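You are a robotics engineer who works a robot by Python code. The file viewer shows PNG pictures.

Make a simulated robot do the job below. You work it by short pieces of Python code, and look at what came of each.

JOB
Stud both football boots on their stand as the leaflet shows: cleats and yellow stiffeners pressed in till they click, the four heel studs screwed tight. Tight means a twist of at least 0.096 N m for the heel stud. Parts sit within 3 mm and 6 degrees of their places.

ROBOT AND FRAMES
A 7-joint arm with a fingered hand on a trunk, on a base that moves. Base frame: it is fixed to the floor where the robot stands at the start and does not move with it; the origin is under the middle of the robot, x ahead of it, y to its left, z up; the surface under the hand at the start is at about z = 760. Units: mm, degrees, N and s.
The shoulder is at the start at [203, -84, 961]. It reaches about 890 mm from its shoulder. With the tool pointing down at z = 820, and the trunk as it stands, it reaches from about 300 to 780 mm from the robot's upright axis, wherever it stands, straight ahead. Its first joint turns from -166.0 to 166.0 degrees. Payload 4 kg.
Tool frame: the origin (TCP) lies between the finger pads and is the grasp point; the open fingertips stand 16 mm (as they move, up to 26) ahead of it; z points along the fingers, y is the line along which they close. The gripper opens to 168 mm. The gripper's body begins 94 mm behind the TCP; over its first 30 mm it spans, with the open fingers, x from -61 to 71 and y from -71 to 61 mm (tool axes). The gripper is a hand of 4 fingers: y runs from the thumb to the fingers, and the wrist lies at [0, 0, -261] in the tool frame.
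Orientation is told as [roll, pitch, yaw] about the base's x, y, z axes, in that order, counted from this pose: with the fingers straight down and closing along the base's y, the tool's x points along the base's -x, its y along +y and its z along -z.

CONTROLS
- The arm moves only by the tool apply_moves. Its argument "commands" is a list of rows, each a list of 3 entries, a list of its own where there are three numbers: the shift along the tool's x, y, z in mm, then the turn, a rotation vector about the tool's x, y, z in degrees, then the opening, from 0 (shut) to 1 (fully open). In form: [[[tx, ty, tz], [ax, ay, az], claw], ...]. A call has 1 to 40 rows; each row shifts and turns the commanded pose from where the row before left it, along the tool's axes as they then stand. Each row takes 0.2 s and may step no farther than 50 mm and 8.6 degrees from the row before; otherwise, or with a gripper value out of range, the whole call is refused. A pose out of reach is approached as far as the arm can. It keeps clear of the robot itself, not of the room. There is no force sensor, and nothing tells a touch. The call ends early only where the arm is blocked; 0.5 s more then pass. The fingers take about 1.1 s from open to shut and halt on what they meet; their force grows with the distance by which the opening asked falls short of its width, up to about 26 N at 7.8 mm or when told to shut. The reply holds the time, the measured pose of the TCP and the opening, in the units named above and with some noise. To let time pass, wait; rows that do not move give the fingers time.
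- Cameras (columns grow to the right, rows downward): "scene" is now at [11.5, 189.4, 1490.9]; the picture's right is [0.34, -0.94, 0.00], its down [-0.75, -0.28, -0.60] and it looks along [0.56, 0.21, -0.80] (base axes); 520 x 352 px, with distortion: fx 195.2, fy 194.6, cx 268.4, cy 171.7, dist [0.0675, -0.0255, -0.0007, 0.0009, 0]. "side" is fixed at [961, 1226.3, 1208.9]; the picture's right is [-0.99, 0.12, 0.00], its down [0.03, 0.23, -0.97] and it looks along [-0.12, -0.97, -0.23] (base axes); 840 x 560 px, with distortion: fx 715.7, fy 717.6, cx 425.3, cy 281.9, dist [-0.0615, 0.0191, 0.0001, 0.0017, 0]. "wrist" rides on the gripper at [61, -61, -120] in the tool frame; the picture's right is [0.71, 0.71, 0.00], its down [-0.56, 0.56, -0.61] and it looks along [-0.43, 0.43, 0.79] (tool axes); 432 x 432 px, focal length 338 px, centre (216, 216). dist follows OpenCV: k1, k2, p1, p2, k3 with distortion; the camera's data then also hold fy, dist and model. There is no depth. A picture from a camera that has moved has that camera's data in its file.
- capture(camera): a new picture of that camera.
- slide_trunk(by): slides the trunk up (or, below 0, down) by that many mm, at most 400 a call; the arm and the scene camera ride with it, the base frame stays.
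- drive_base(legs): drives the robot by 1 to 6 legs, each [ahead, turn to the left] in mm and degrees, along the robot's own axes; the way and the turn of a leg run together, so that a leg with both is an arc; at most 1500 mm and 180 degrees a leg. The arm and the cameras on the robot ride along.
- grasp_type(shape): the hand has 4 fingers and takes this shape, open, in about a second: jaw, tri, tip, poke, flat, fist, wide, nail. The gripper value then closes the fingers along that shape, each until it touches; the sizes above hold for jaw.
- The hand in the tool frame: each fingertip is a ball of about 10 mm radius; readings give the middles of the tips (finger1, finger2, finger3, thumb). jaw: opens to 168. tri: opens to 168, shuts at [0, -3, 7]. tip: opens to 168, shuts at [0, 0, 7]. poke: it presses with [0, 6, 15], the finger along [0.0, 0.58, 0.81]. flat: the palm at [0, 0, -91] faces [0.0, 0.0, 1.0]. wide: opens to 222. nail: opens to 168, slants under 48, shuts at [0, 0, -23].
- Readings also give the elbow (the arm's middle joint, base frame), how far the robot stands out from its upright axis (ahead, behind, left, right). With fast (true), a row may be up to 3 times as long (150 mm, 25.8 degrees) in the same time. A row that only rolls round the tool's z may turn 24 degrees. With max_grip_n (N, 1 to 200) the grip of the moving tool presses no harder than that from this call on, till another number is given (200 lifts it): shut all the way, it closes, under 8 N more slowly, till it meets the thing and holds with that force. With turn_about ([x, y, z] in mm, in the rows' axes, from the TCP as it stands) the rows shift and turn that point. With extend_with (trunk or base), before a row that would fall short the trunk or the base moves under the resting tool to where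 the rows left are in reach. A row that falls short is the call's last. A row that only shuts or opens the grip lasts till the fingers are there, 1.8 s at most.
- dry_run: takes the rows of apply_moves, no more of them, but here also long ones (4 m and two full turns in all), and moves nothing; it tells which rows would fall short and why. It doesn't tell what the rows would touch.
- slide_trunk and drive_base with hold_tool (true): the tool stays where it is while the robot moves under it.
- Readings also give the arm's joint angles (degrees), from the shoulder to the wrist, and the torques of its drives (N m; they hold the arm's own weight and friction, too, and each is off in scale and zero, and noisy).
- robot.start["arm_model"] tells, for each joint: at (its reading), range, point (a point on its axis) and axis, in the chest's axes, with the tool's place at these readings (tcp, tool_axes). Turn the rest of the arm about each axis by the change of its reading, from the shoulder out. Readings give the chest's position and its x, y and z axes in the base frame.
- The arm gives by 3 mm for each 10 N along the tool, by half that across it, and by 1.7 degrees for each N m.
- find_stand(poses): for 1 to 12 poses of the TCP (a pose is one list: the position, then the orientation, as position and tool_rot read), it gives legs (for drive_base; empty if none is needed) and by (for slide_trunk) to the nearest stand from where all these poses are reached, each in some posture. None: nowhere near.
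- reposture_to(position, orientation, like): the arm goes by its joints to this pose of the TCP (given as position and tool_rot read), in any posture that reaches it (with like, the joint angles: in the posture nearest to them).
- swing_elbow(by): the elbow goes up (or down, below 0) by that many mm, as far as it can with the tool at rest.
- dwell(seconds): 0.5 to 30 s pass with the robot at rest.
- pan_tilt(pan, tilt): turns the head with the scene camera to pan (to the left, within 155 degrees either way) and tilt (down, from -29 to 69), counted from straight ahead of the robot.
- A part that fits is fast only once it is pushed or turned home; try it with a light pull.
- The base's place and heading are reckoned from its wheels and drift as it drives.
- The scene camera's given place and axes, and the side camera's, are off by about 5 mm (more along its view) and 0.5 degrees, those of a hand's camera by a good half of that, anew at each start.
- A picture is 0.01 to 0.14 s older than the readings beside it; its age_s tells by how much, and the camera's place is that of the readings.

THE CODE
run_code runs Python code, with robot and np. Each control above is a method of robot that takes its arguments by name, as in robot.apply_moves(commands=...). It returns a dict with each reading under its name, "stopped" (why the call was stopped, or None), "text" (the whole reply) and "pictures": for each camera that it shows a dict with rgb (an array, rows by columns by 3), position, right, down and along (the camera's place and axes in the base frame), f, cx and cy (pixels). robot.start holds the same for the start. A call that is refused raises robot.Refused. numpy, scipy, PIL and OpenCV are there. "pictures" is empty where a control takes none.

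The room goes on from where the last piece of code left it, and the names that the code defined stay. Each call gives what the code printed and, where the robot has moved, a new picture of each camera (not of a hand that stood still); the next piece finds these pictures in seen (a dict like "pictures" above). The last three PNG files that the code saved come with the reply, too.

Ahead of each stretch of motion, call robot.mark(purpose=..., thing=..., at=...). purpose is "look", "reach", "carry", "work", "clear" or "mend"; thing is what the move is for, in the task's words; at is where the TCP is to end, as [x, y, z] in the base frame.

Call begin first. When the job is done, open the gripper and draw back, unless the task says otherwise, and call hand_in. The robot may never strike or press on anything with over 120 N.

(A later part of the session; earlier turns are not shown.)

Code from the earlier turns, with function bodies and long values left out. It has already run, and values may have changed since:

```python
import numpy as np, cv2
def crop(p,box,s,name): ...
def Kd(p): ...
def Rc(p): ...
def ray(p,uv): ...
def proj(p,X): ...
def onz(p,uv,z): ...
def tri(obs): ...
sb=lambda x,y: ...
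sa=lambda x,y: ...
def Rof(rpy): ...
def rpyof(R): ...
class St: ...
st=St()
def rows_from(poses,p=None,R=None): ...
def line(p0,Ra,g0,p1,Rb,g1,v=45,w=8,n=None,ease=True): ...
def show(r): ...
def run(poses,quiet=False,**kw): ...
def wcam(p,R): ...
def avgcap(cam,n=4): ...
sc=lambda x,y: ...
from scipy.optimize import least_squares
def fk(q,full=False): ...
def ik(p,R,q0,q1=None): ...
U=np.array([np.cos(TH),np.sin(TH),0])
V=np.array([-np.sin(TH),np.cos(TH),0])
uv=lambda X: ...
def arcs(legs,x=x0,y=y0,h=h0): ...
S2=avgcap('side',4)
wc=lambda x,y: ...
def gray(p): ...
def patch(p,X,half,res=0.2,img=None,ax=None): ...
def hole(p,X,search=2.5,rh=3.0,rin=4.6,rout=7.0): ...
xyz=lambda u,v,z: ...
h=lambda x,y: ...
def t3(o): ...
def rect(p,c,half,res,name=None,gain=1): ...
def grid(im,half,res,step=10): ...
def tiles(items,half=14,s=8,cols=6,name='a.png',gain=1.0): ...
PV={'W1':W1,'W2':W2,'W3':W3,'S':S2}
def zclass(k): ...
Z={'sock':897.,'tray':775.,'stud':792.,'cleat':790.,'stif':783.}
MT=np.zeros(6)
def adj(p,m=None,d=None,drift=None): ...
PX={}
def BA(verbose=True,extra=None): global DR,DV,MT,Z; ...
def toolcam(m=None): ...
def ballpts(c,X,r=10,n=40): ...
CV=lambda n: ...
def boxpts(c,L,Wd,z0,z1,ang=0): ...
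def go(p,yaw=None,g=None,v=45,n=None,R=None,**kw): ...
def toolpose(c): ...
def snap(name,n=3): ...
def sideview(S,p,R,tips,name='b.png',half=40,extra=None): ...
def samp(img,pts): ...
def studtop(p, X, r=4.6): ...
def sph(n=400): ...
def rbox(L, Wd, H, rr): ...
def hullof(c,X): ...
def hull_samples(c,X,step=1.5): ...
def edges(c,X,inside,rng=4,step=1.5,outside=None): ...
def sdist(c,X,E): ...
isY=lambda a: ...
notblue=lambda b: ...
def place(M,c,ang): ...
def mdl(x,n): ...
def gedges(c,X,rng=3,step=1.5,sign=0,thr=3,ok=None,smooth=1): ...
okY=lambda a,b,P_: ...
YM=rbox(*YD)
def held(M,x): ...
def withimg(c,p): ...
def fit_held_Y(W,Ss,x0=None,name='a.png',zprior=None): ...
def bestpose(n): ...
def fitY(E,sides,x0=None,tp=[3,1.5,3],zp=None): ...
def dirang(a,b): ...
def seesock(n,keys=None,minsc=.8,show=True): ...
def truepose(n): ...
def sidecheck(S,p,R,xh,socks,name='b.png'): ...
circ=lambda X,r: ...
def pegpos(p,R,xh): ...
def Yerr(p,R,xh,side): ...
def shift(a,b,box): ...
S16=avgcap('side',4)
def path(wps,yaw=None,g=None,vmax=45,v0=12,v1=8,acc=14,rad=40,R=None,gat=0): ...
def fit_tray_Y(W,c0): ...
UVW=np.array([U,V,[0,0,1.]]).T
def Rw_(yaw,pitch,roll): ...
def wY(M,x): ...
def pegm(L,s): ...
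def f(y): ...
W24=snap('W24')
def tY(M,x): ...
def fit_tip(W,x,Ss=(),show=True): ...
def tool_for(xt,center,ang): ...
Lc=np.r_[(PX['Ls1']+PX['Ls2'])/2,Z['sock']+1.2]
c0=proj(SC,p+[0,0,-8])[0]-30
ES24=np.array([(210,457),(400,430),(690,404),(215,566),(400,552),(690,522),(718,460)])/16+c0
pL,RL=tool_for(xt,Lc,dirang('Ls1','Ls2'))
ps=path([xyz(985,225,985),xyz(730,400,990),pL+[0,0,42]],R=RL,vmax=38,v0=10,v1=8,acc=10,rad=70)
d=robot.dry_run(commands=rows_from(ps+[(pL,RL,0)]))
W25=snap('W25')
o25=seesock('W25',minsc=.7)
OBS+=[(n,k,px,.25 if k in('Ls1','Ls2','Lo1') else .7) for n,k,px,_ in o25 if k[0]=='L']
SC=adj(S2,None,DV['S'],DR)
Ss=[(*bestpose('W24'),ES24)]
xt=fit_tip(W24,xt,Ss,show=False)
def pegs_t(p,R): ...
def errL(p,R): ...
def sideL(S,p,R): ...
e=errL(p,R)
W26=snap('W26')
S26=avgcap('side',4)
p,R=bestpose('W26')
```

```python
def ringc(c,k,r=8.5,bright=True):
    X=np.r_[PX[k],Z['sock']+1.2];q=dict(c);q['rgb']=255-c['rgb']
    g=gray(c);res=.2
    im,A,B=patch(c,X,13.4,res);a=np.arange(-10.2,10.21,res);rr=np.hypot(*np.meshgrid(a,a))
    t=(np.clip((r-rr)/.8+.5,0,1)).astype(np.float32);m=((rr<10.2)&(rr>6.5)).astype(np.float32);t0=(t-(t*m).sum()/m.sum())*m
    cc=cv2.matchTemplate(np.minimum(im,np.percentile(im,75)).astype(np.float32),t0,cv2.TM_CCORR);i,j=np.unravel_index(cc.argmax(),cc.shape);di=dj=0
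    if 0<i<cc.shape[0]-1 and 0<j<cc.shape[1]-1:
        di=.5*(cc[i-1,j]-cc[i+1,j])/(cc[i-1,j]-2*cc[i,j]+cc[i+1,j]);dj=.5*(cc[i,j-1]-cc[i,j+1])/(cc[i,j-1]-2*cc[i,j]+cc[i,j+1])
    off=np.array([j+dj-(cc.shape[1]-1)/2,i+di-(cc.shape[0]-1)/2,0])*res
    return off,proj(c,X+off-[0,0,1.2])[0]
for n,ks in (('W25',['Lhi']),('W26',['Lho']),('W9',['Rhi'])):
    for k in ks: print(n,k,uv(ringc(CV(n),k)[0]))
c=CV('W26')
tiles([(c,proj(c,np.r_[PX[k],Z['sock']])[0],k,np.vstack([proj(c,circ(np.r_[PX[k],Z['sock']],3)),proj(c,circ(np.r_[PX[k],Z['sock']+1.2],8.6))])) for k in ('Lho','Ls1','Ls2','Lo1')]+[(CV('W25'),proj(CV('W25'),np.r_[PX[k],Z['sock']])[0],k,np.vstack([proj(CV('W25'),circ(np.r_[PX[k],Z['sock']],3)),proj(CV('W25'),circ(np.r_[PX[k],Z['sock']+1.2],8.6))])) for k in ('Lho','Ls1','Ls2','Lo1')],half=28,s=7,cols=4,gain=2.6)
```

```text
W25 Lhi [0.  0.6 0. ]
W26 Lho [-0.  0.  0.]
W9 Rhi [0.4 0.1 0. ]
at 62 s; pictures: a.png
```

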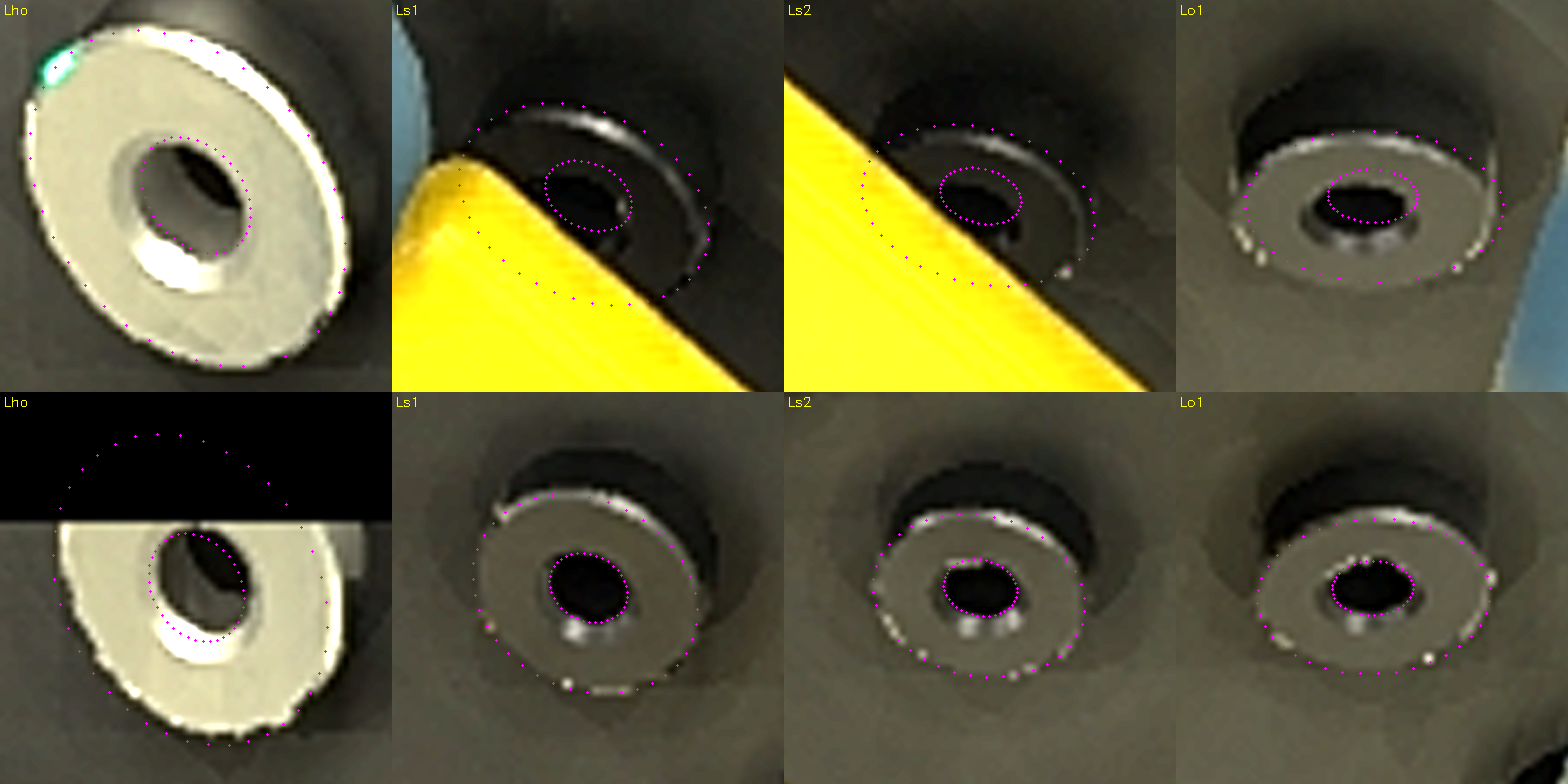

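```python
p0=st.p-0.4*U+0.6*V
r=run([(p0+[0,0,-dz],st.R,0) for dz in (2,4.5,7,9.5,11)])
W27=snap('W27');S27=avgcap('side',4)
p,R=bestpose('W27');errL(p,R);sideL(S27,p,R)
tiles([(w,np.array([212,187]),'W',[]) for w in (W26,W27)],half=80,s=5,cols=2,gain=1.8)
```

```text
t 63.0 pos [704.0, 288.1, 911.8] rot [0.8, -21.7, -100.4] gap 56.2 stop None | cmd [703.2 288.5 910.6] [   0.9  -21.6 -100.4]
  q [46.7, -118.9, 22.3, 112.6, 18.9, 64.2, 53.9] tq [-0.51, 0.64, -9.97, -5.28, 0.26, -0.32, 0.05] chest z 1097.9
W27 tcp by cam [641.8 408.5 913. ] [0.79, -21.76, -100.41] reading [641.9 408.2 911.8] cmd [641.  408.5 910.6] tips [[97.5, 0.1, 5.1], [0.0, 39.5, 6.3], [-98.5, 0.1, 5.2], [-0.4, -35.4, 6.9]]
peg err [[1.71, 1.01, -4.42], [1.49, 0.85, -4.43]]
at 63 s; pictures: scene, wrist, side, b.png, a.png
```

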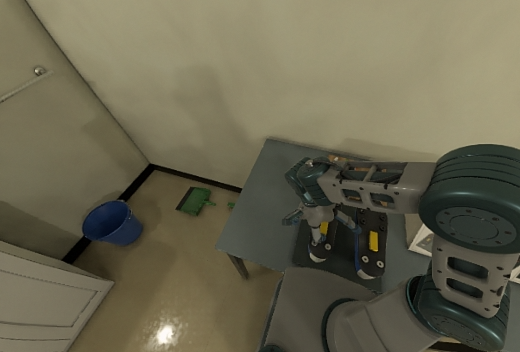

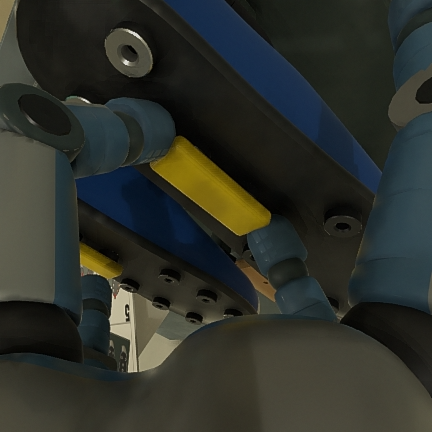

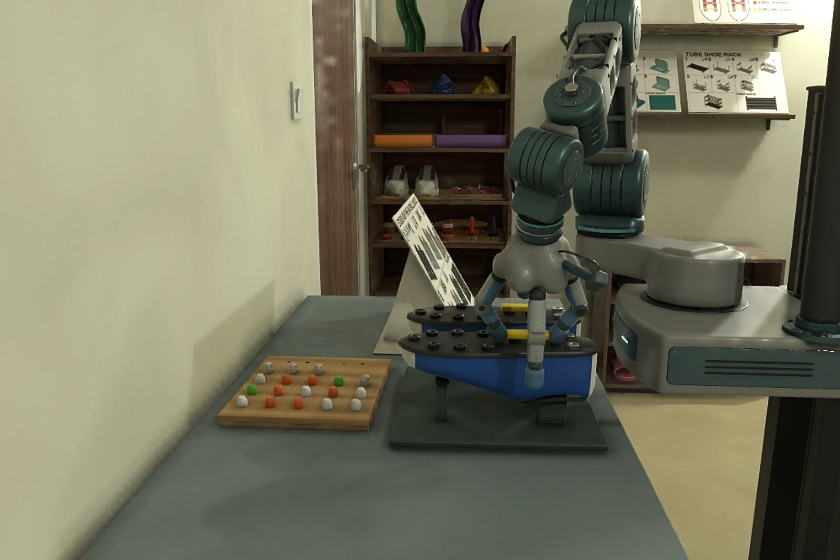

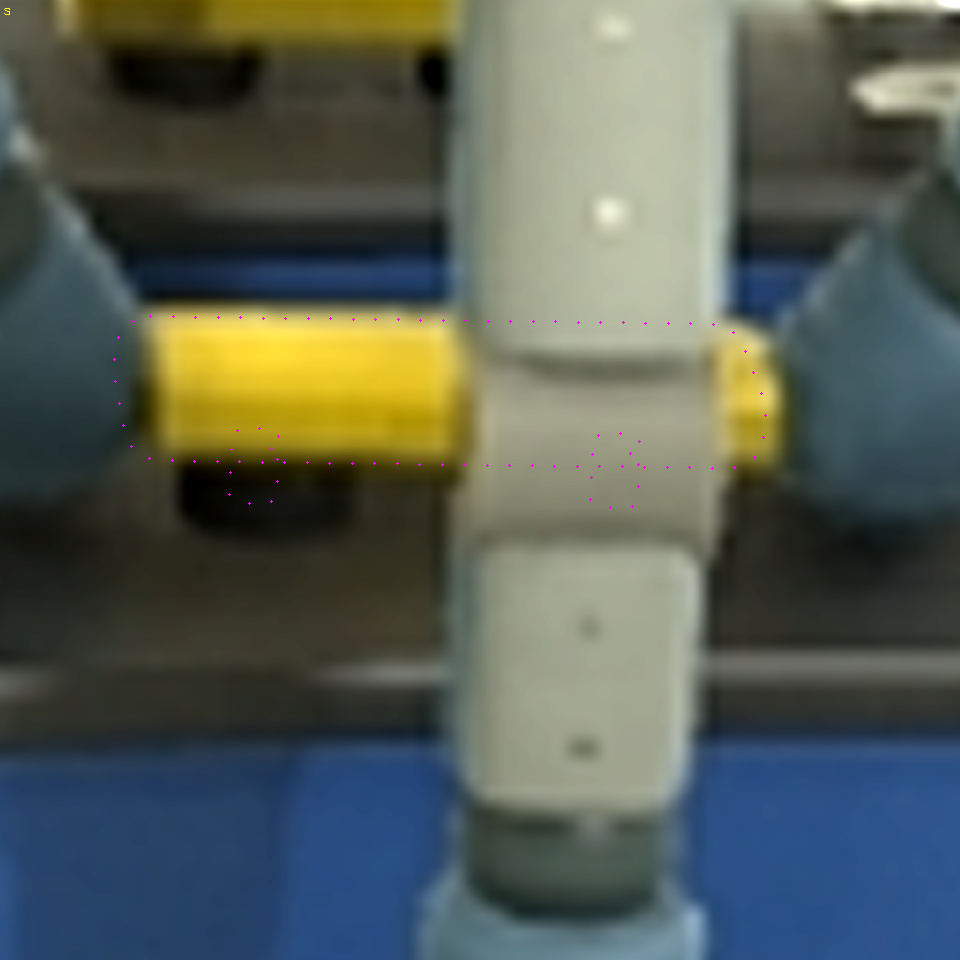

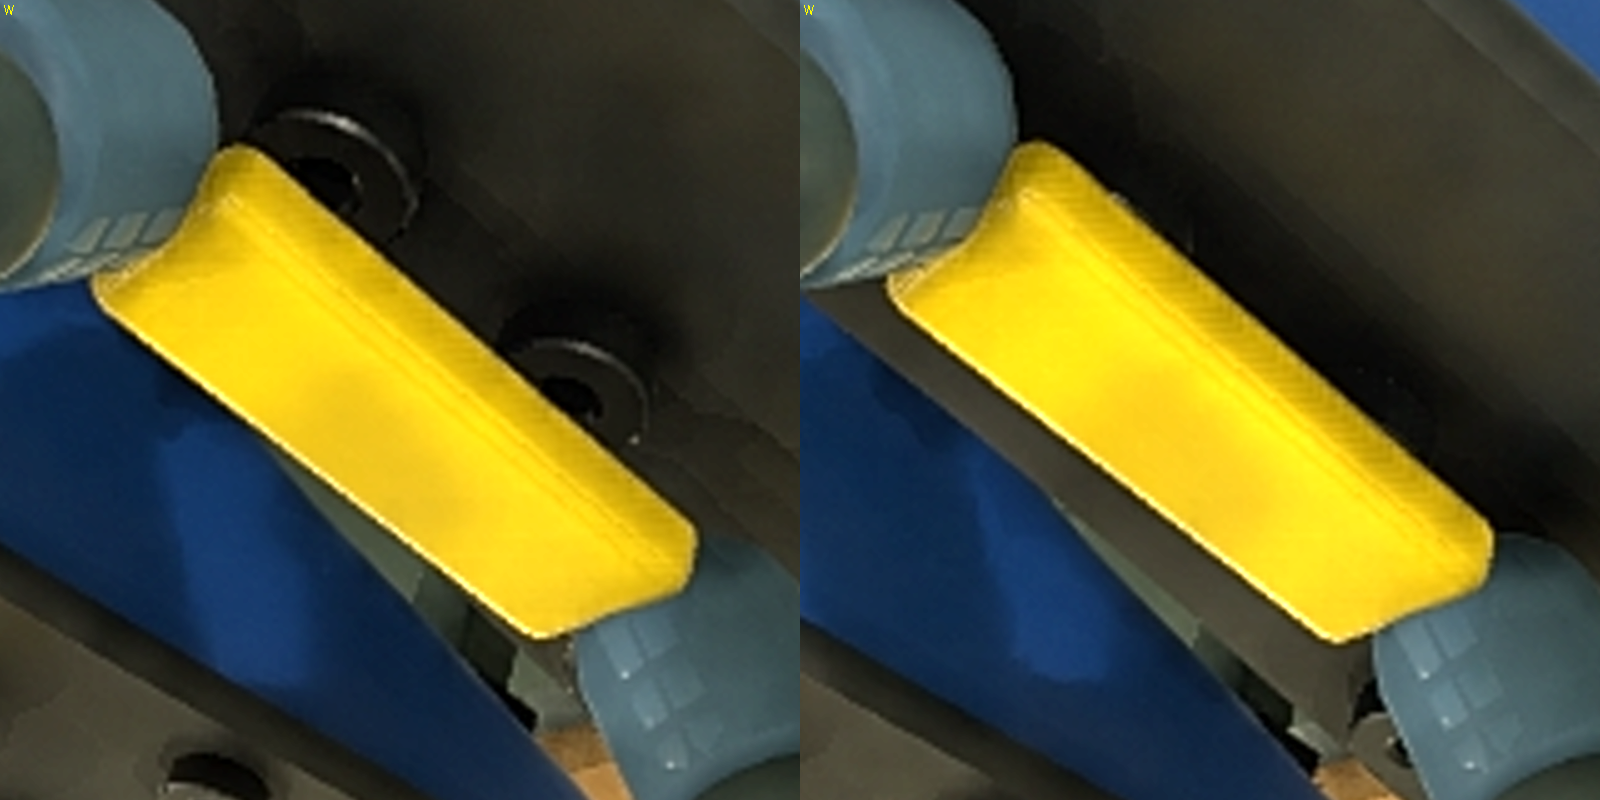

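```python
p0=st.p.copy();dn=np.array([0,0,-1.])-0.17*V
robot.mark(purpose='work',thing='yellow stiffener',at=(p0+8*dn).tolist())
r=run([(p0+dn*d,st.R,0) for d in (0.5,2,4,6,8)],max_grip_n=20)
W28=snap('W28');S28=avgcap('side',4)
c=proj(SC,np.r_[(PX['Ls1']+PX['Ls2'])/2,902])[0]
Lc=np.r_[(PX['Ls1']+PX['Ls2'])/2,Z['sock']+1.2]
tiles([(s,c,n,hull_samples(withimg(SC,s),place(YM,Lc,0.2),2)[0]) for s,n in ((S27,'in'),(S28,'press'))],half=28,s=14,cols=2,gain=1.5,name='b.png')
tiles([(w,np.array([212,187]),'W',[]) for w in (W27,W28)],half=80,s=5,cols=2,gain=1.8)
print('stiffener shift',shift(S27,S28,(509,325,526,343)),'boot',shift(S27,S28,(400,330,480,400)))
```

```text
t 64.2 pos [702.5, 287.3, 910.4] rot [0.3, -21.7, -100.3] gap 57.1 stop None | cmd [702.9 287.2 902.6] [   0.9  -21.6 -100.4]
  q [46.8, -118.6, 22.6, 112.5, 18.3, 64.1, 53.9] tq [-0.39, 0.74, -5.79, -3.29, -0.21, -1.53, 0.13] chest z 1098.5
W28 tcp by cam [641.3 406.6 910.6] [0.33, -21.69, -100.12] reading [640.5 407.2 910.4] cmd [641.  407.1 902.6] tips [[98.2, -0.3, 5.0], [0.0, 39.5, 6.3], [-98.5, 0.1, 5.2], [0.3, -33.9, 5.8]]
stiffener shift (0.13, 0.49, 0.994) boot (-0.05, 0.04, 0.998)
at 64 s; pictures: scene, wrist, side, b.png, a.png
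```

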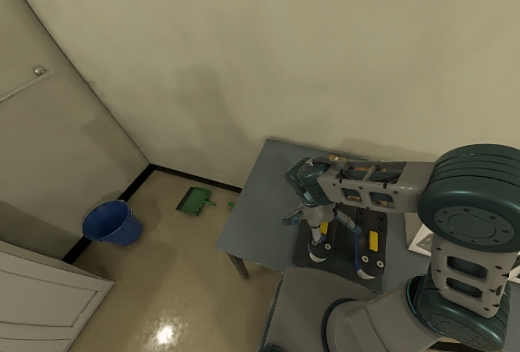

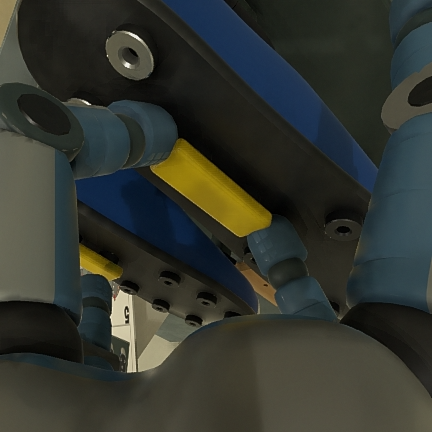

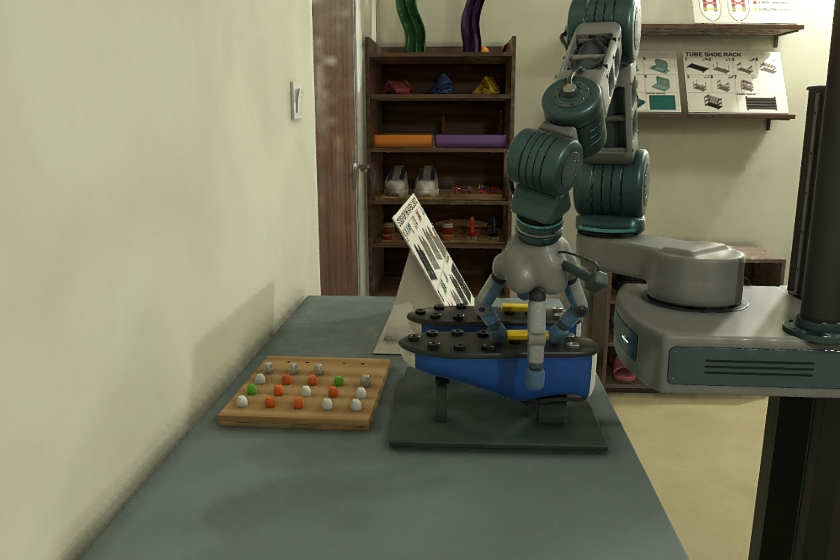

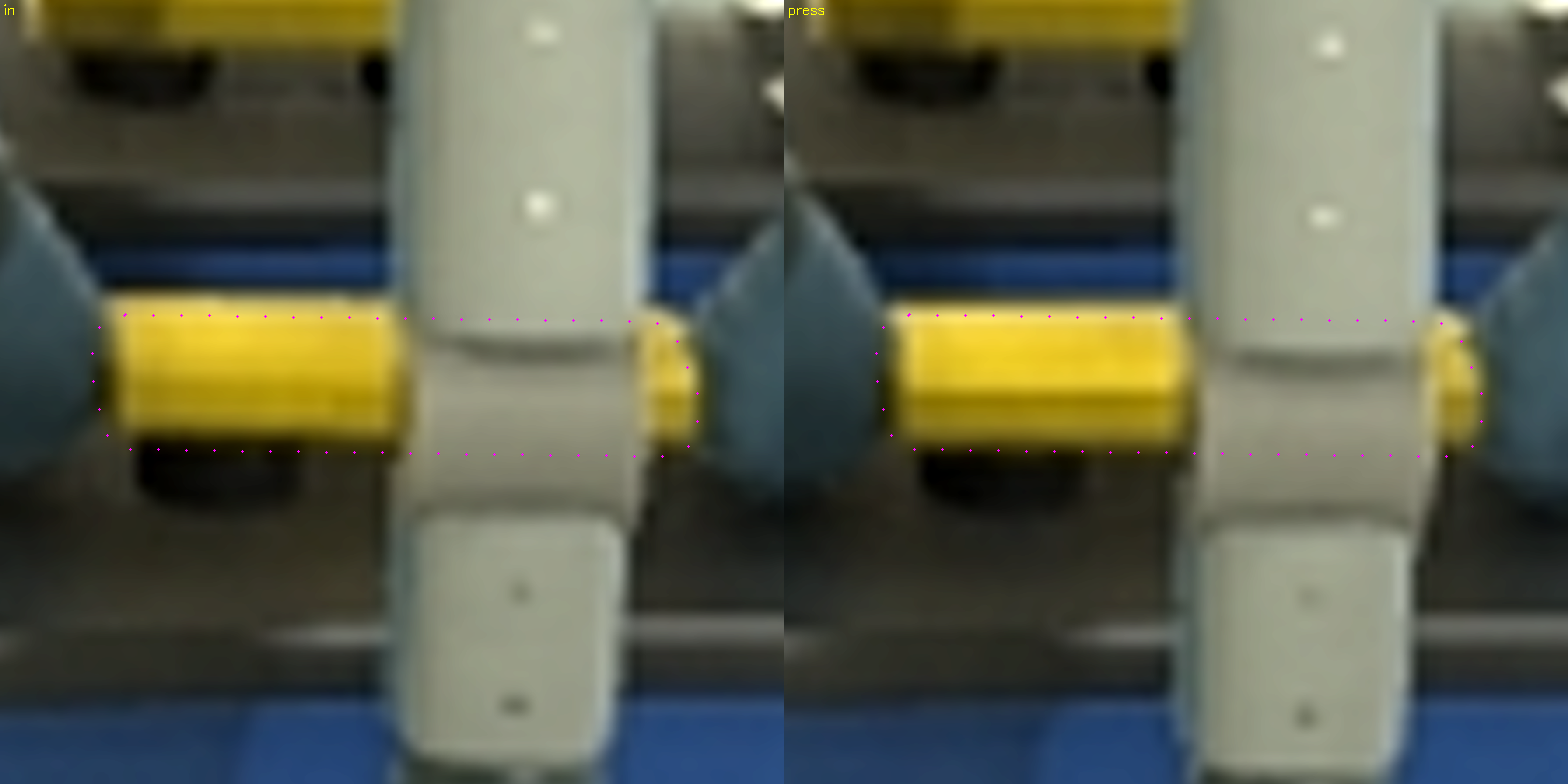

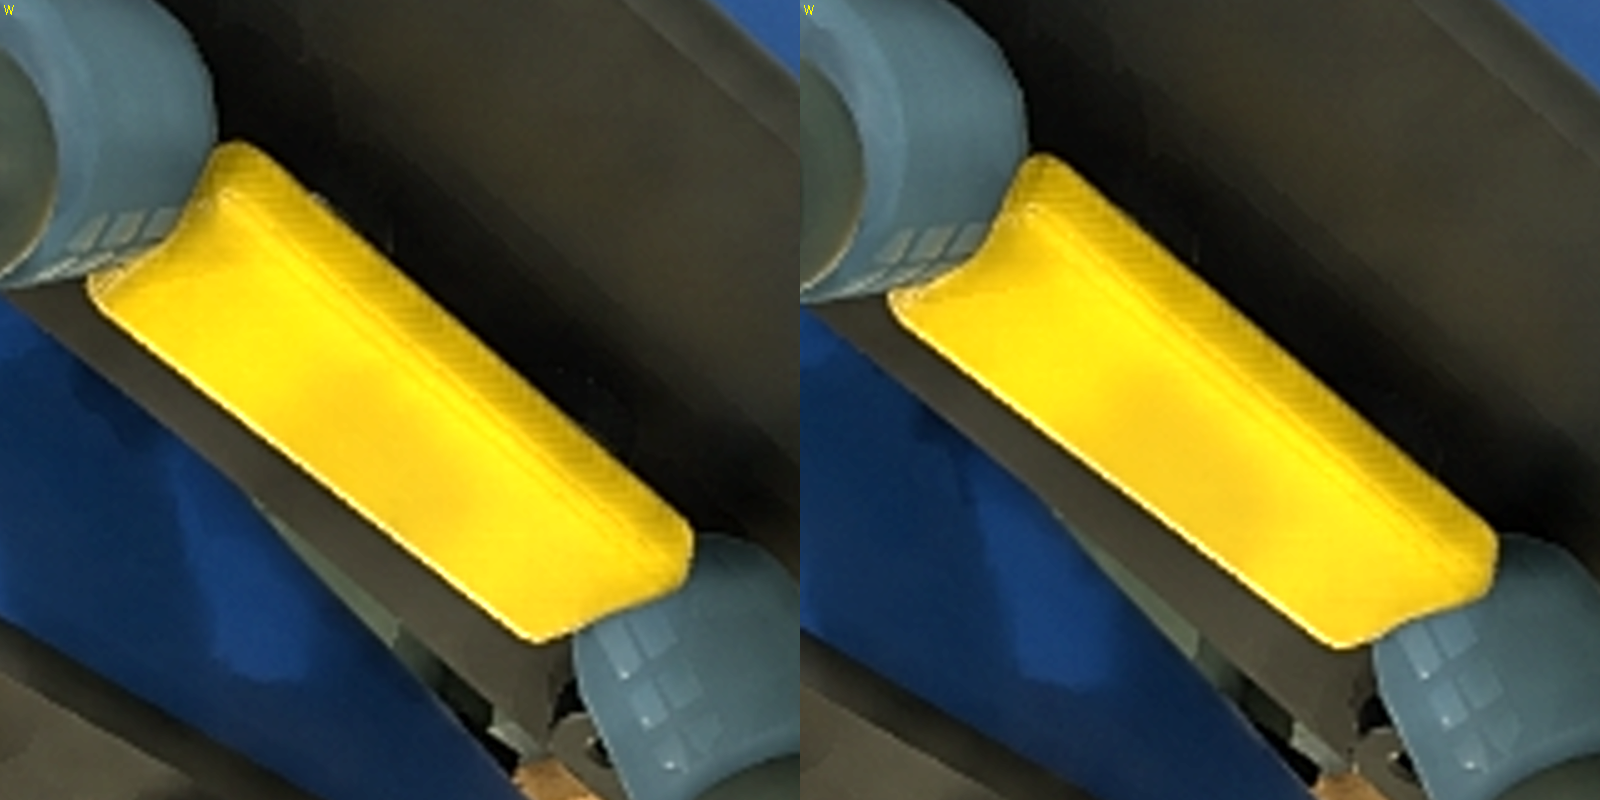

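```python
r=run([(p0+dn*d,st.R,0) for d in (10,11.5)]);S29=avgcap('side',4);W29=snap('W29')
r=run([(p0+dn*d,st.R,0) for d in (6,1,-1.5,-3.2)])
W30=snap('W30');S30=avgcap('side',4)
for a,b in ((S28,S29),(S29,S30)): print('stiffener',shift(a,b,(509,325,526,343)),'boot',shift(a,b,(400,330,480,400)),'heel',shift(a,b,(560,350,600,405)),'hand',shift(a,b,(500,230,570,280)))
tiles([(s,c,n,hull_samples(withimg(SC,s),place(YM,Lc,0.2),2)[0]) for s,n in ((S29,'press'),(S30,'pull'))],half=28,s=14,cols=2,gain=1.5,name='b.png')
```

```text
t 64.7 pos [702.1, 287.6, 911.3] rot [0.5, -21.7, -100.2] gap 58.3 stop None | cmd [702.8 286.6 899.1] [   0.9  -21.6 -100.4]
  q [46.7, -118.7, 22.6, 112.6, 18.4, 64.0, 54.1] tq [-0.61, -0.29, -2.99, -1.38, -0.81, -2.55, 0.28] chest z 1098.6
W29 tcp by cam [640.1 408.  910.3] [0.6, -21.79, -100.24] reading [640.1 407.4 911.3] cmd [641.  406.5 899.1] tips [[98.2, -0.3, 5.0], [0.0, 39.5, 6.3], [-98.5, 0.1, 5.2], [-0.4, -32.5, 4.9]]
t 65.7 pos [703.0, 289.7, 913.6] rot [0.8, -21.6, -100.3] gap 57.5 stop None | cmd [703.3 289.  913.8] [   0.9  -21.6 -100.4]
  q [46.2, -118.7, 21.8, 112.7, 19.0, 64.5, 54.0] tq [-0.2, -0.08, -10.76, -5.09, 0.44, 0.51, 0.06] chest z 1098.6
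W30 tcp by cam [641.8 410.3 914.8] [0.9, -21.69, -100.19] reading [640.6 409.6 913.6] cmd [641.  409.  913.8] tips [[98.2, -0.3, 5.0], [0.0, 39.5, 6.3], [-98.5, 0.1, 5.2], [-0.1, -33.8, 6.1]]
stiffener (0.27, -0.05, 0.999) boot (0.06, 0.05, 0.999) heel (0.03, 0.05, 0.999) hand (0.5, 0.28, 0.996)
stiffener (-0.38, -1.76, 0.981) boot (-0.46, 0.49, 0.99) heel (-0.38, -0.04, 0.994) hand (0.14, -2.8, 0.988)
at 66 s; pictures: scene, wrist, side, b.png
```

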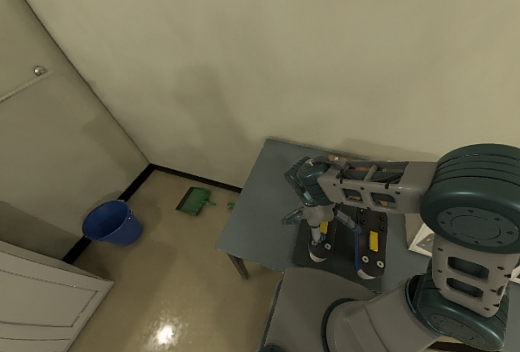

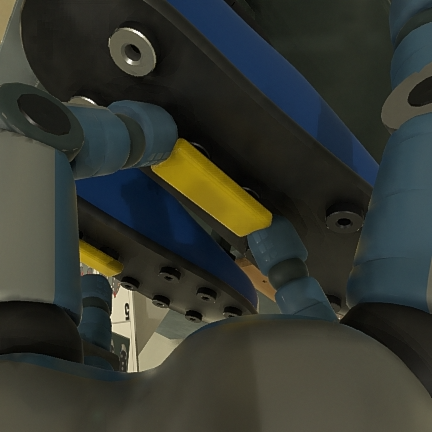

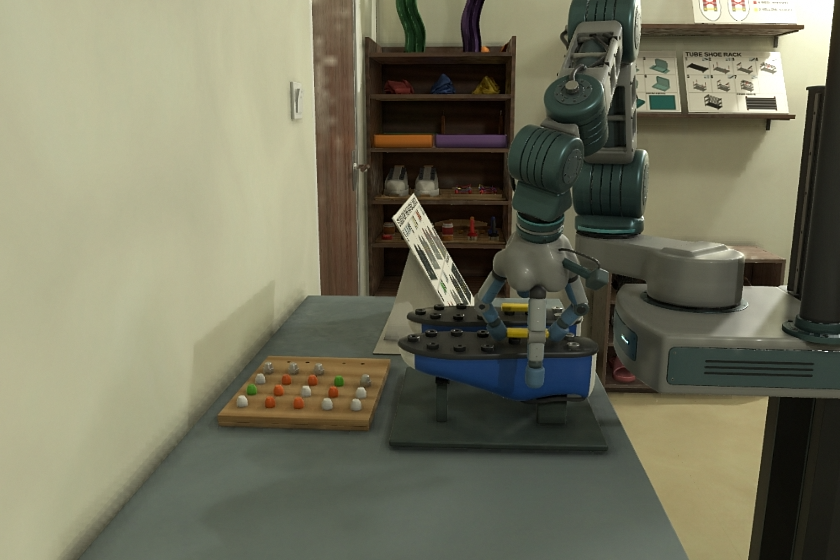

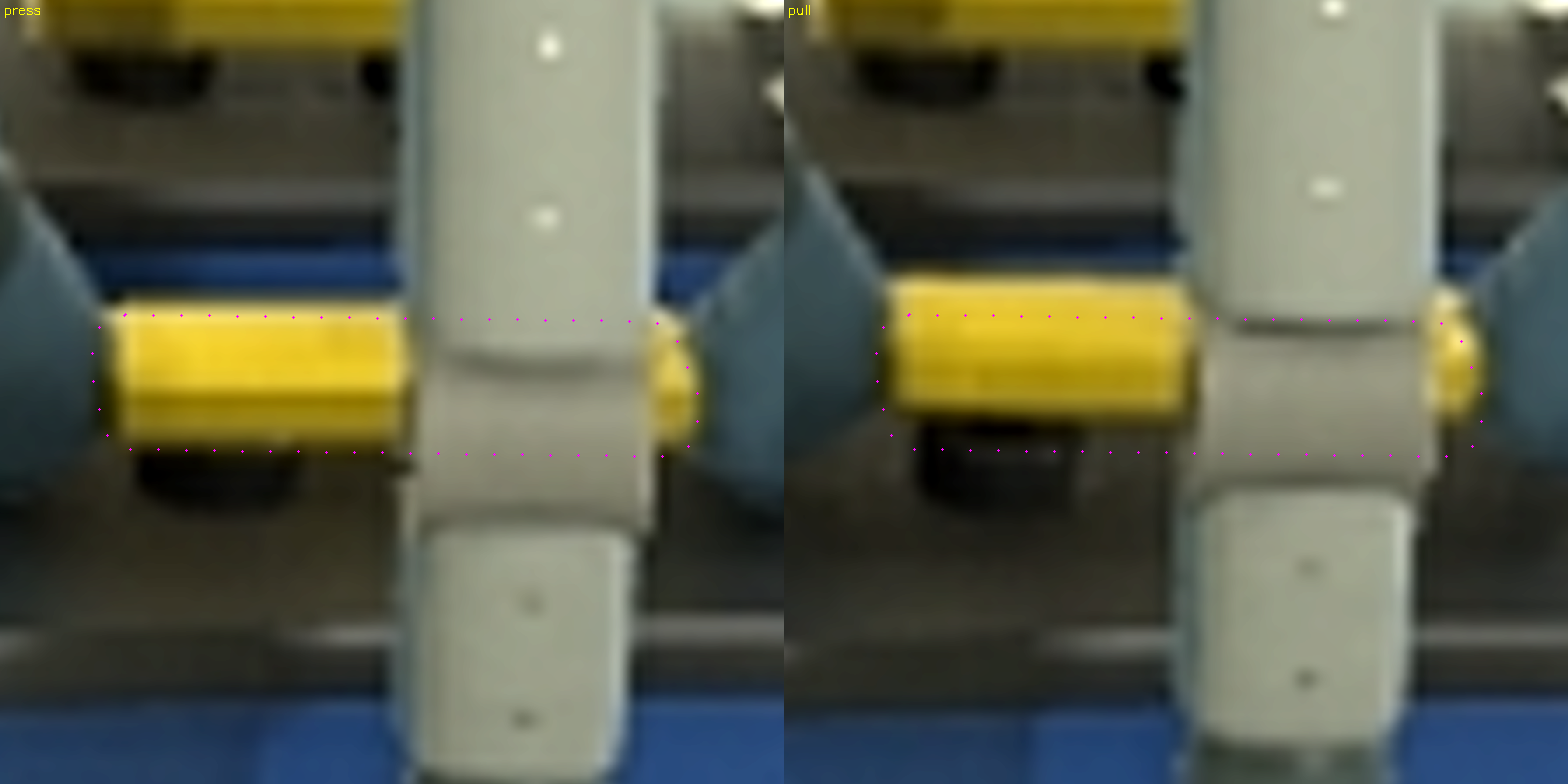

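```python
robot.mark(purpose='mend',thing='yellow stiffener',at=(st.p+[0,0,11]).tolist())
p1=st.p-1.0*V
r=run([(p1+[0,0,d],st.R,0) for d in (3,7,11)])
W31=snap('W31');S31=avgcap('side',4)
print('boot vs start',shift(S2,S31,(400,330,480,400)),shift(S2,S31,(560,350,600,405)))
c=CV('W31')
print(uv(ringc(c,'Lho')[0]));seesock('W31',['Ls1','Ls2','Lo1'],minsc=.5)
tiles([(c,proj(c,np.r_[PX[k],Z['sock']])[0],k,np.vstack([proj(c,circ(np.r_[PX[k],Z['sock']],3)),proj(c,circ(np.r_[PX[k],Z['sock']+1.2],8.6))])) for k in ('Lho','Ls1','Ls2','Lo1')],half=28,s=7,cols=4,gain=2.6,name='c.png')
nb=notblue; notblue=lambda b:not(b[2]>b[0]*1.15 and b[2]<b[1]*1.45)
xt_old=xt.copy();xt=fit_tip(W31,xt_old);xw24=fit_tip(W24,xt_old,show=False);notblue=nb
xt=xt_old+(xt-xw24);print(xt)
p,R=bestpose('W31');errL(p,R);sideL(S31,p,R)
```

```text
t 66.6 pos [704.0, 287.7, 926.5] rot [0.8, -21.5, -100.3] gap 57.5 stop None | cmd [703.1 288.1 924.8] [   0.9  -21.6 -100.4]
  q [45.7, -118.3, 20.0, 112.5, 20.2, 66.3, 52.8] tq [-0.33, 0.43, -10.2, -5.5, 0.43, 0.51, -0.01] chest z 1098.8
W31 tcp by cam [642.2 409.8 926.6] [0.76, -21.58, -100.3] reading [641.9 407.8 926.5] cmd [641.  408.  924.8] tips [[98.2, -0.3, 5.0], [0.0, 39.5, 6.3], [-98.5, 0.1, 5.2], [-0.1, -33.8, 6.1]]
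boot vs start (-0.69, 1.1, 0.978) (-0.44, 0.27, 0.99)
[0.5 2.9 0. ]
   W31 Ls1 0.62 px [198.1 136.2] off uv [0.88, 2.12]
   W31 Ls2 0.72 px [247.2 178.8] off uv [1.5, 2.78]
held [3.53, -1.49, -8.02, 0.27, 1.11, 20.66] sd [0.24, 0.24, 0.52, 0.21, 0.4, 0.52] 247 0.47
held [4.06, -2.41, -10.49, 0.82, -0.21, 20.98] sd [0.24, 0.3, 0.64, 0.25, 0.49, 0.62] 257 0.56
[ 3.2 -1.  -7.  -0.1  1.9 21.5]
peg err [[1.17, 2.93, 11.38], [0.97, 3.31, 12.0]]
at 67 s; pictures: scene, wrist, side, c.png, a.png, b.png
```

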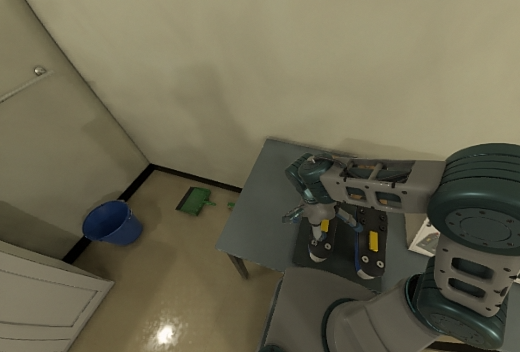

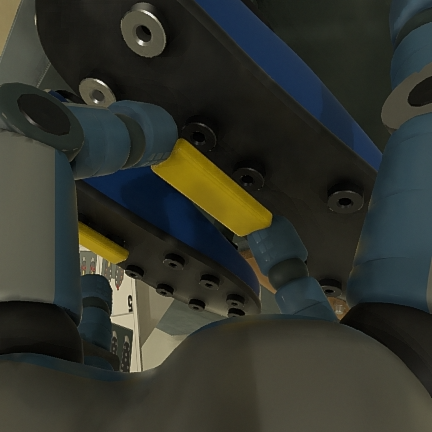

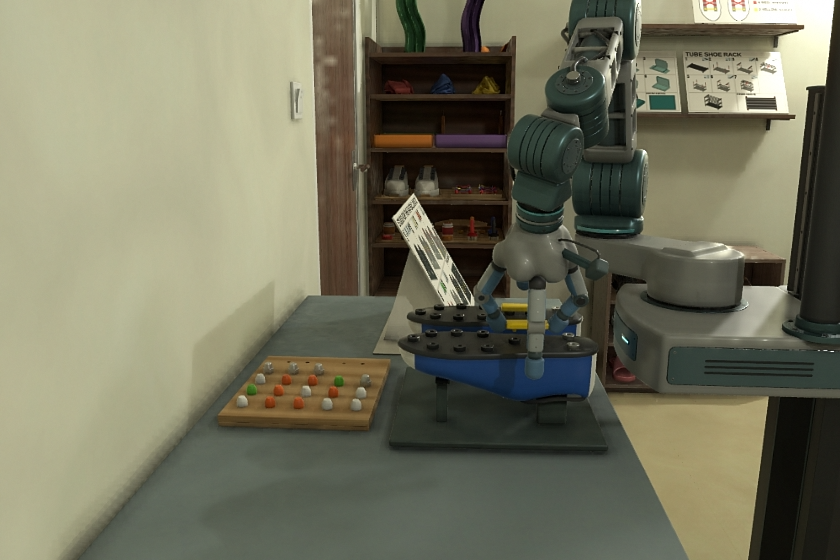

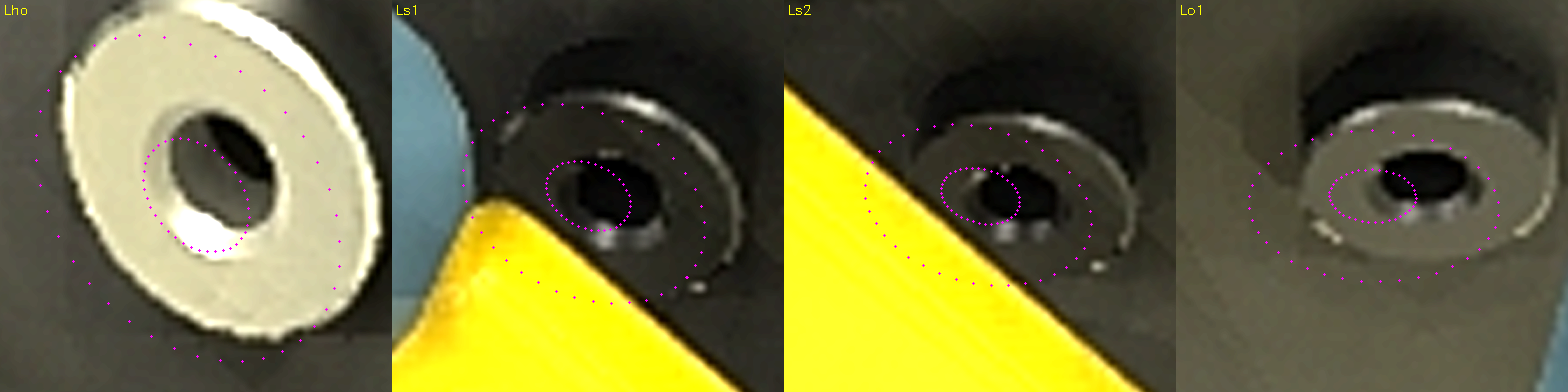

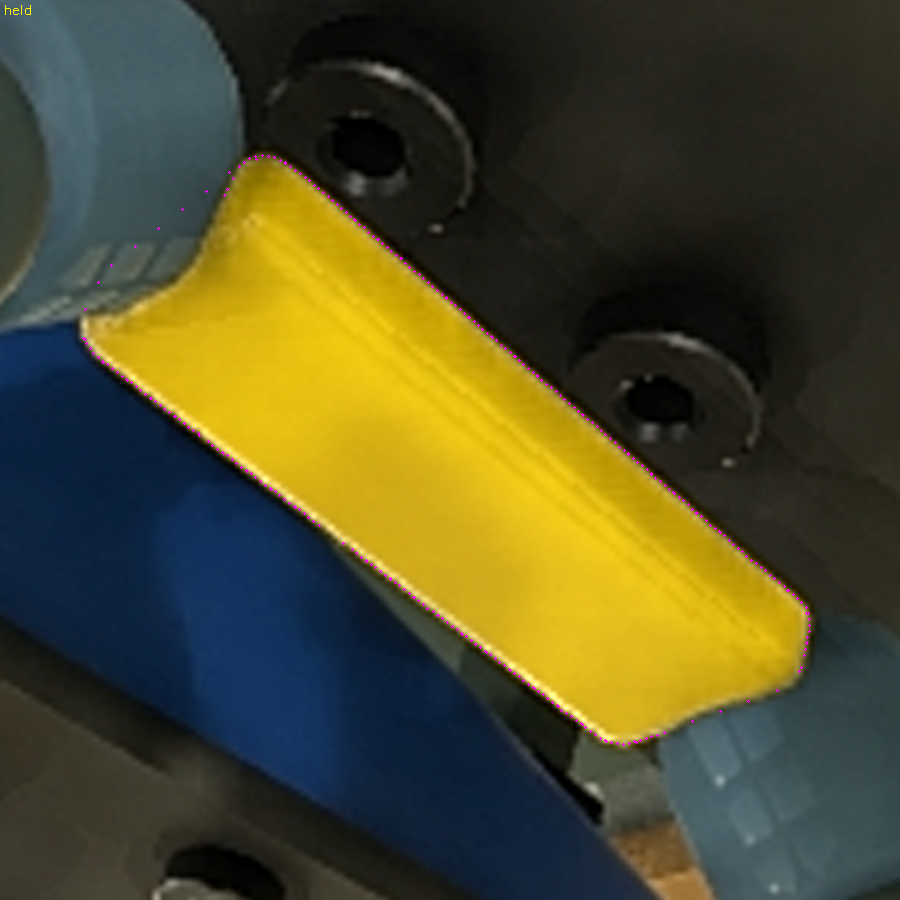

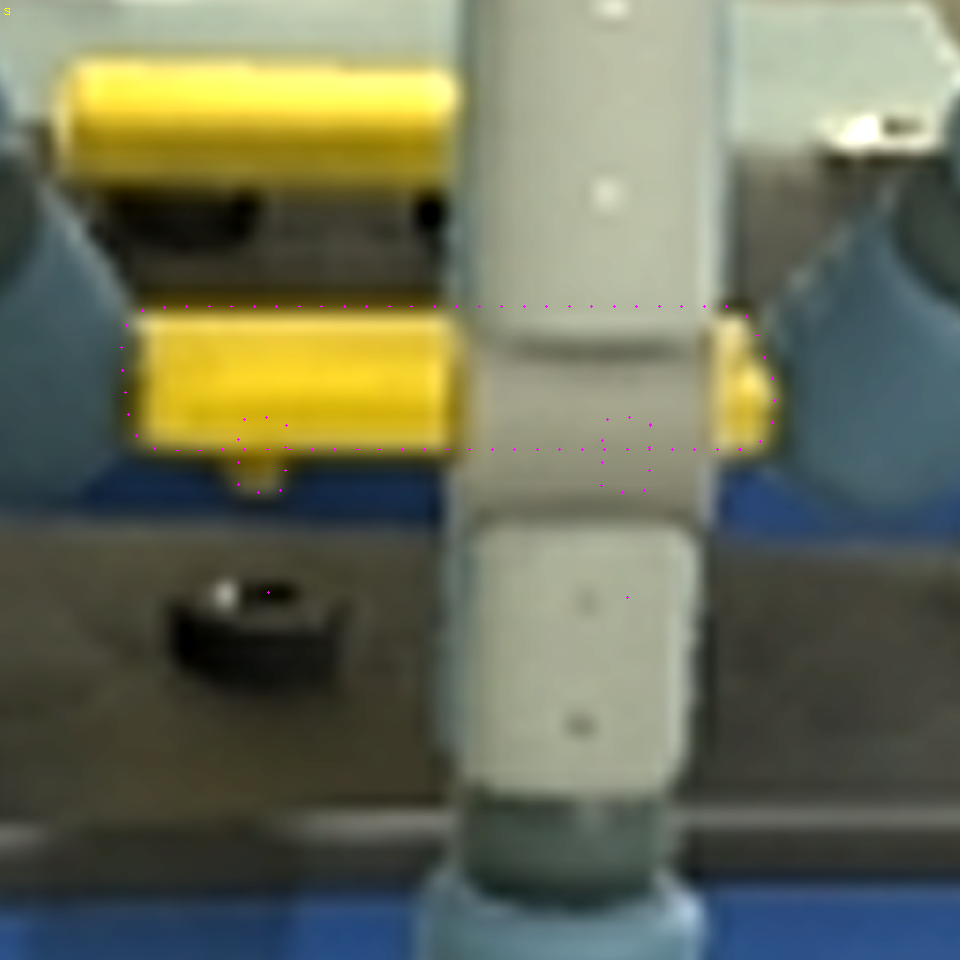

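```python
def ringfit(c,X,search=5):
    """socket centre from top face ring + hole, as pixel of the top-face centre"""
    px,s=hole(c,X,search=search,rh=3.0,rout=6); return px,s
refs=['Ri1','Ri2','Ri3','Ro1','Ro2','Ro3']
for n in ('W25','W26','W27','W30','W31'):
    c=adj(PV[n],MT);o=[]
    for k in refs+['Ls1','Ls2','Lo1']:
        X=np.r_[PX[k],Z['sock']];px,s=ringfit(c,X)
        if s>.7: o.append(k+str((px-proj(c,X)[0]).round(1).tolist()))
    print(n,' '.join(o),'Lho',uv(ringc(c,'Lho')[0]))
for nm,bx in (('toe',(398,330,430,368)),('front sockets',(425,328,470,352)),('side low',(430,355,500,400)),('heel sock',(560,333,585,348)),('heel',(580,340,602,402)),('collar',(550,390,590,410)),('stand',(385,425,460,455))):
    print(nm,shift(S16,S31,bx))
crop(np.clip(S31['rgb']*1.8,0,255).astype(np.uint8),(380,290,620,460),6,'a.png')
```

```text
W25 Ri1[-0.8, 0.3] Ri2[-0.6, 0.3] Ri3[-0.8, 0.4] Ro1[-0.6, 0.1] Ro2[-1.1, -0.1] Ro3[-0.8, 0.3] Ls1[-0.1, 0.3] Ls2[-0.0, 0.8] Lo1[-0.2, 0.7] Lho [0.5 0.9 0. ]
W26 Ri1[-1.7, 1.5] Ri2[-1.4, 1.7] Ri3[-1.3, 1.7] Ro1[-1.7, 1.3] Lo1[-2.0, 1.8] Lho [-0.  0.  0.]
W27 Ri1[-1.3, 1.9] Ri2[-0.9, 2.0] Lo1[3.3, 0.9] Lho [0.4 1.5 0. ]
W30 Ri1[-0.0, 1.6] Ri2[0.5, 1.7] Ri3[-0.1, 1.2] Ro1[-0.2, 1.3] Ro3[0.0, 1.5] Lo1[8.4, -1.4] Lho [1. 3. 0.]
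W31 Ri1[-0.4, 0.7] Ri2[-0.4, 0.6] Ri3[-0.4, 0.5] Ro1[-0.7, 0.4] Ro2[-0.6, 0.5] Ro3[-0.2, 0.5] Ls2[5.8, -0.2] Lo1[7.4, -2.7] Lho [0.5 2.9 0. ]
toe (-0.8, 1.14, 0.964)
front sockets (-0.86, 0.88, 0.884)
side low (-0.19, 1.46, 0.973)
heel sock (0.24, 0.05, 0.903)
heel (-0.4, -0.05, 0.988)
collar (-0.56, -0.1, 0.986)
stand (0.02, -0.07, 0.997)
at 67 s; pictures: a.png
```

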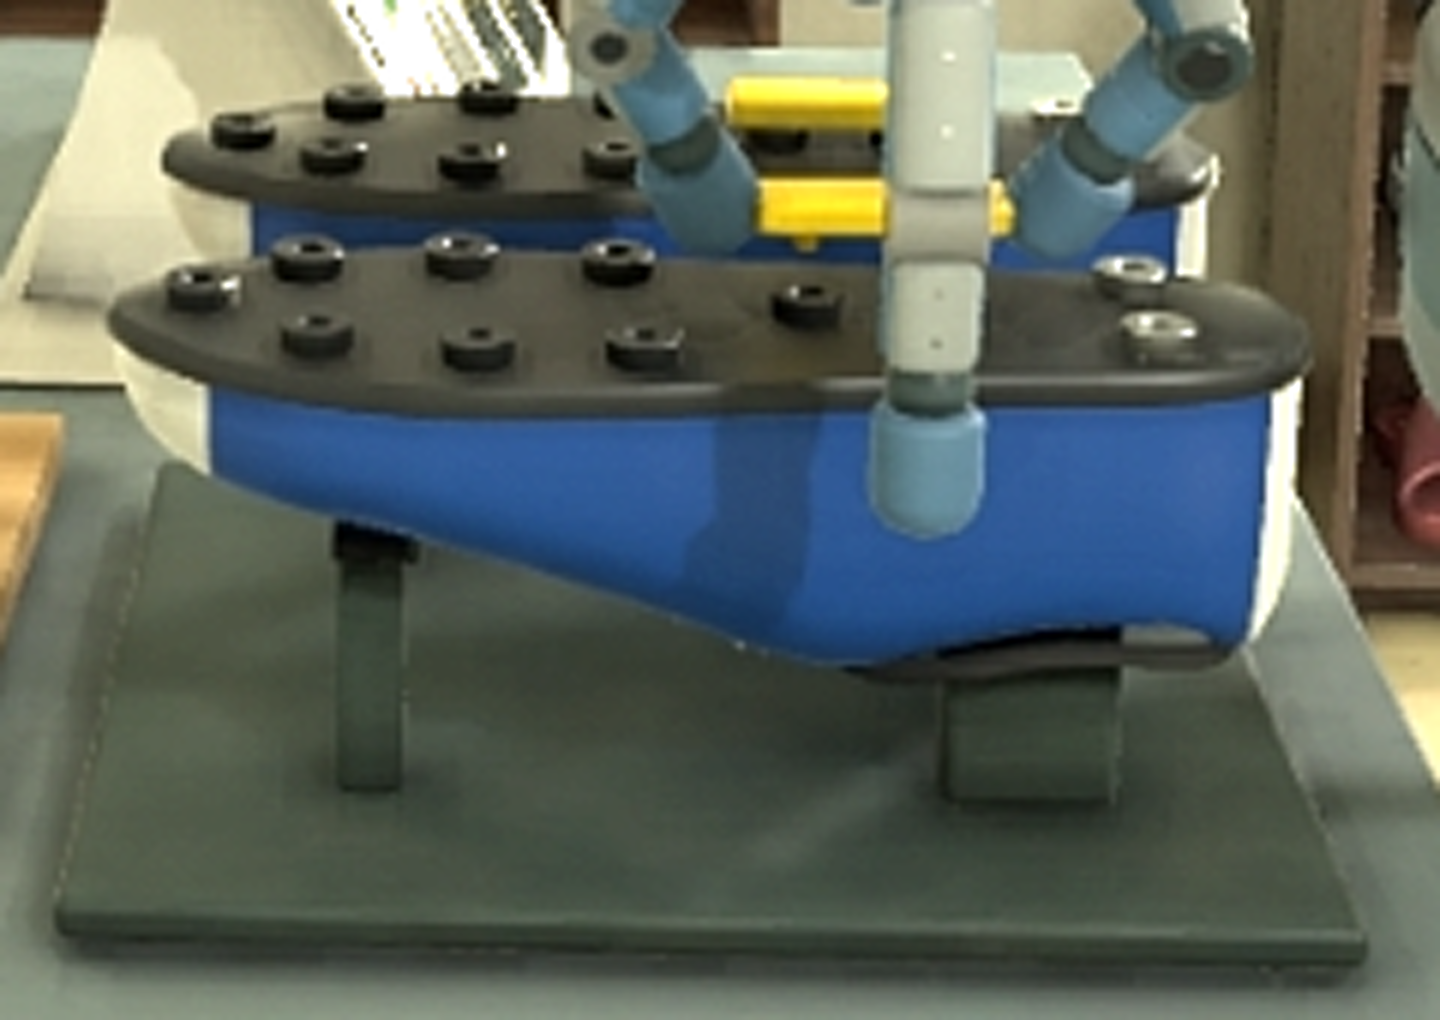

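```python
HOME={k:np.r_[PX[k],Z['sock']] for k in PX if k[0] in 'LR'}
BC={b:np.mean([v for k,v in HOME.items() if k[0]==b],0) for b in 'LR'}
BP={'L':np.zeros(6),'R':np.array([-.4,0,0,0,0,0.])}   # du,dv,dz,yaw,pitch,roll
def sock(k,bp=None,dz=0):
    bp=BP[k[0]] if bp is None else bp
    return BC[k[0]]+UVW@bp[:3]+Rw_(*bp[3:])@UVW.T@(HOME[k]+[0,0,dz]-BC[k[0]])
c=adj(W31,MT);ow=[]
for k in ('Ls1','Ls2','Lo1','Li3'):
    px,s=hole(c,HOME[k]+3*V+U,search=4,rh=3,rout=5);print(k,px,round(s,2))
    if s>.6: ow.append((k,px-([0,.7] if k!='Ls1' else [0,.3]),.4))
_PX=dict(PX)
for k in('Lho','Lhi'):
    PX[k]=(HOME[k]+2.5*V)[:2];off,px=ringc(c,k);ow.append((k,px,.4));print(k,uv(off)+[0,2.5,0])
PX.update(_PX)
os_=[]
for k in ('Lg','Lo3','Lo2','Lo1','Li3','Li2','Li1','Lho','Lhi'):
    q=proj(SC,HOME[k])[0];x0,y0=int(q[0])-8,int(q[1])-4;sh=shift(S16,S31,(x0,y0,x0+17,y0+11));print(k,sh)
    if sh and sh[2]>.85: os_.append((k,q+sh[:2],.3))
def f(y):
    cc=adj(W31,MT,np.r_[y[6:9],0,0,0])
    return np.concatenate([(proj(cc,sock(k,y[:6]))[0]-px)/s for k,px,s in ow]+[(proj(SC,sock(k,y[:6]))[0]-px)/s for k,px,s in os_]+[y[6:9]/.5])
s=least_squares(f,np.zeros(9),loss='soft_l1');print(s.x.round(2).tolist(),s.fun.round(1));BP['L']=s.x[:6];d31=s.x[6:9]
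print({k:uv(sock(k)-HOME[k]).round(1).tolist() for k in('Lg','Ls2','Ls1','Lho')})
```

```text
Ls1 [198.1 136.1] 0.64
Ls2 [247.3 178.8] 0.71
Lo1 [344.5 201.2] 0.91
Li3 [328.6 290.8] 0.84
Lho [0.5 2.9 0. ]
Lhi [0.5 1.6 0. ]
Lg (-1.58, 0.69, 0.938)
Lo3 (-0.76, 1.26, 0.96)
Lo2 (-0.11, 1.14, 0.925)
Lo1 (0.01, 1.15, 0.92)
Li3 (-0.99, 0.8, 0.913)
Li2 (-1.16, 0.59, 0.814)
Li1 (-0.77, 0.2, 0.849)
Lho (0.32, 0.53, 0.955)
Lhi (-0.44, -0.68, 0.904)
[0.75, 4.33, 0.69, 0.74, 0.15, -1.63, 0.22, 0.03, 0.21] [ 1.5 -0.9 -0.4 -0.8  0.9  0.7 -0.9  0.2 -2.3 -0.1  0.7  1.7  2.5  0.4
  1.   0.2 -0.5  0.7 -0.5 -0.   0.2 -1.9 -1.2 -0.6  0.2  0.8  0.4  0.1
  0.4]
{'Lg': [0.8, 5.7, 0.6], 'Ls2': [0.7, 3.8, 0.8], 'Ls1': [0.7, 3.4, 0.8], 'Lho': [0.5, 2.8, 0.4]}
at 67 s; pictures: none, as the robot has not moved
```

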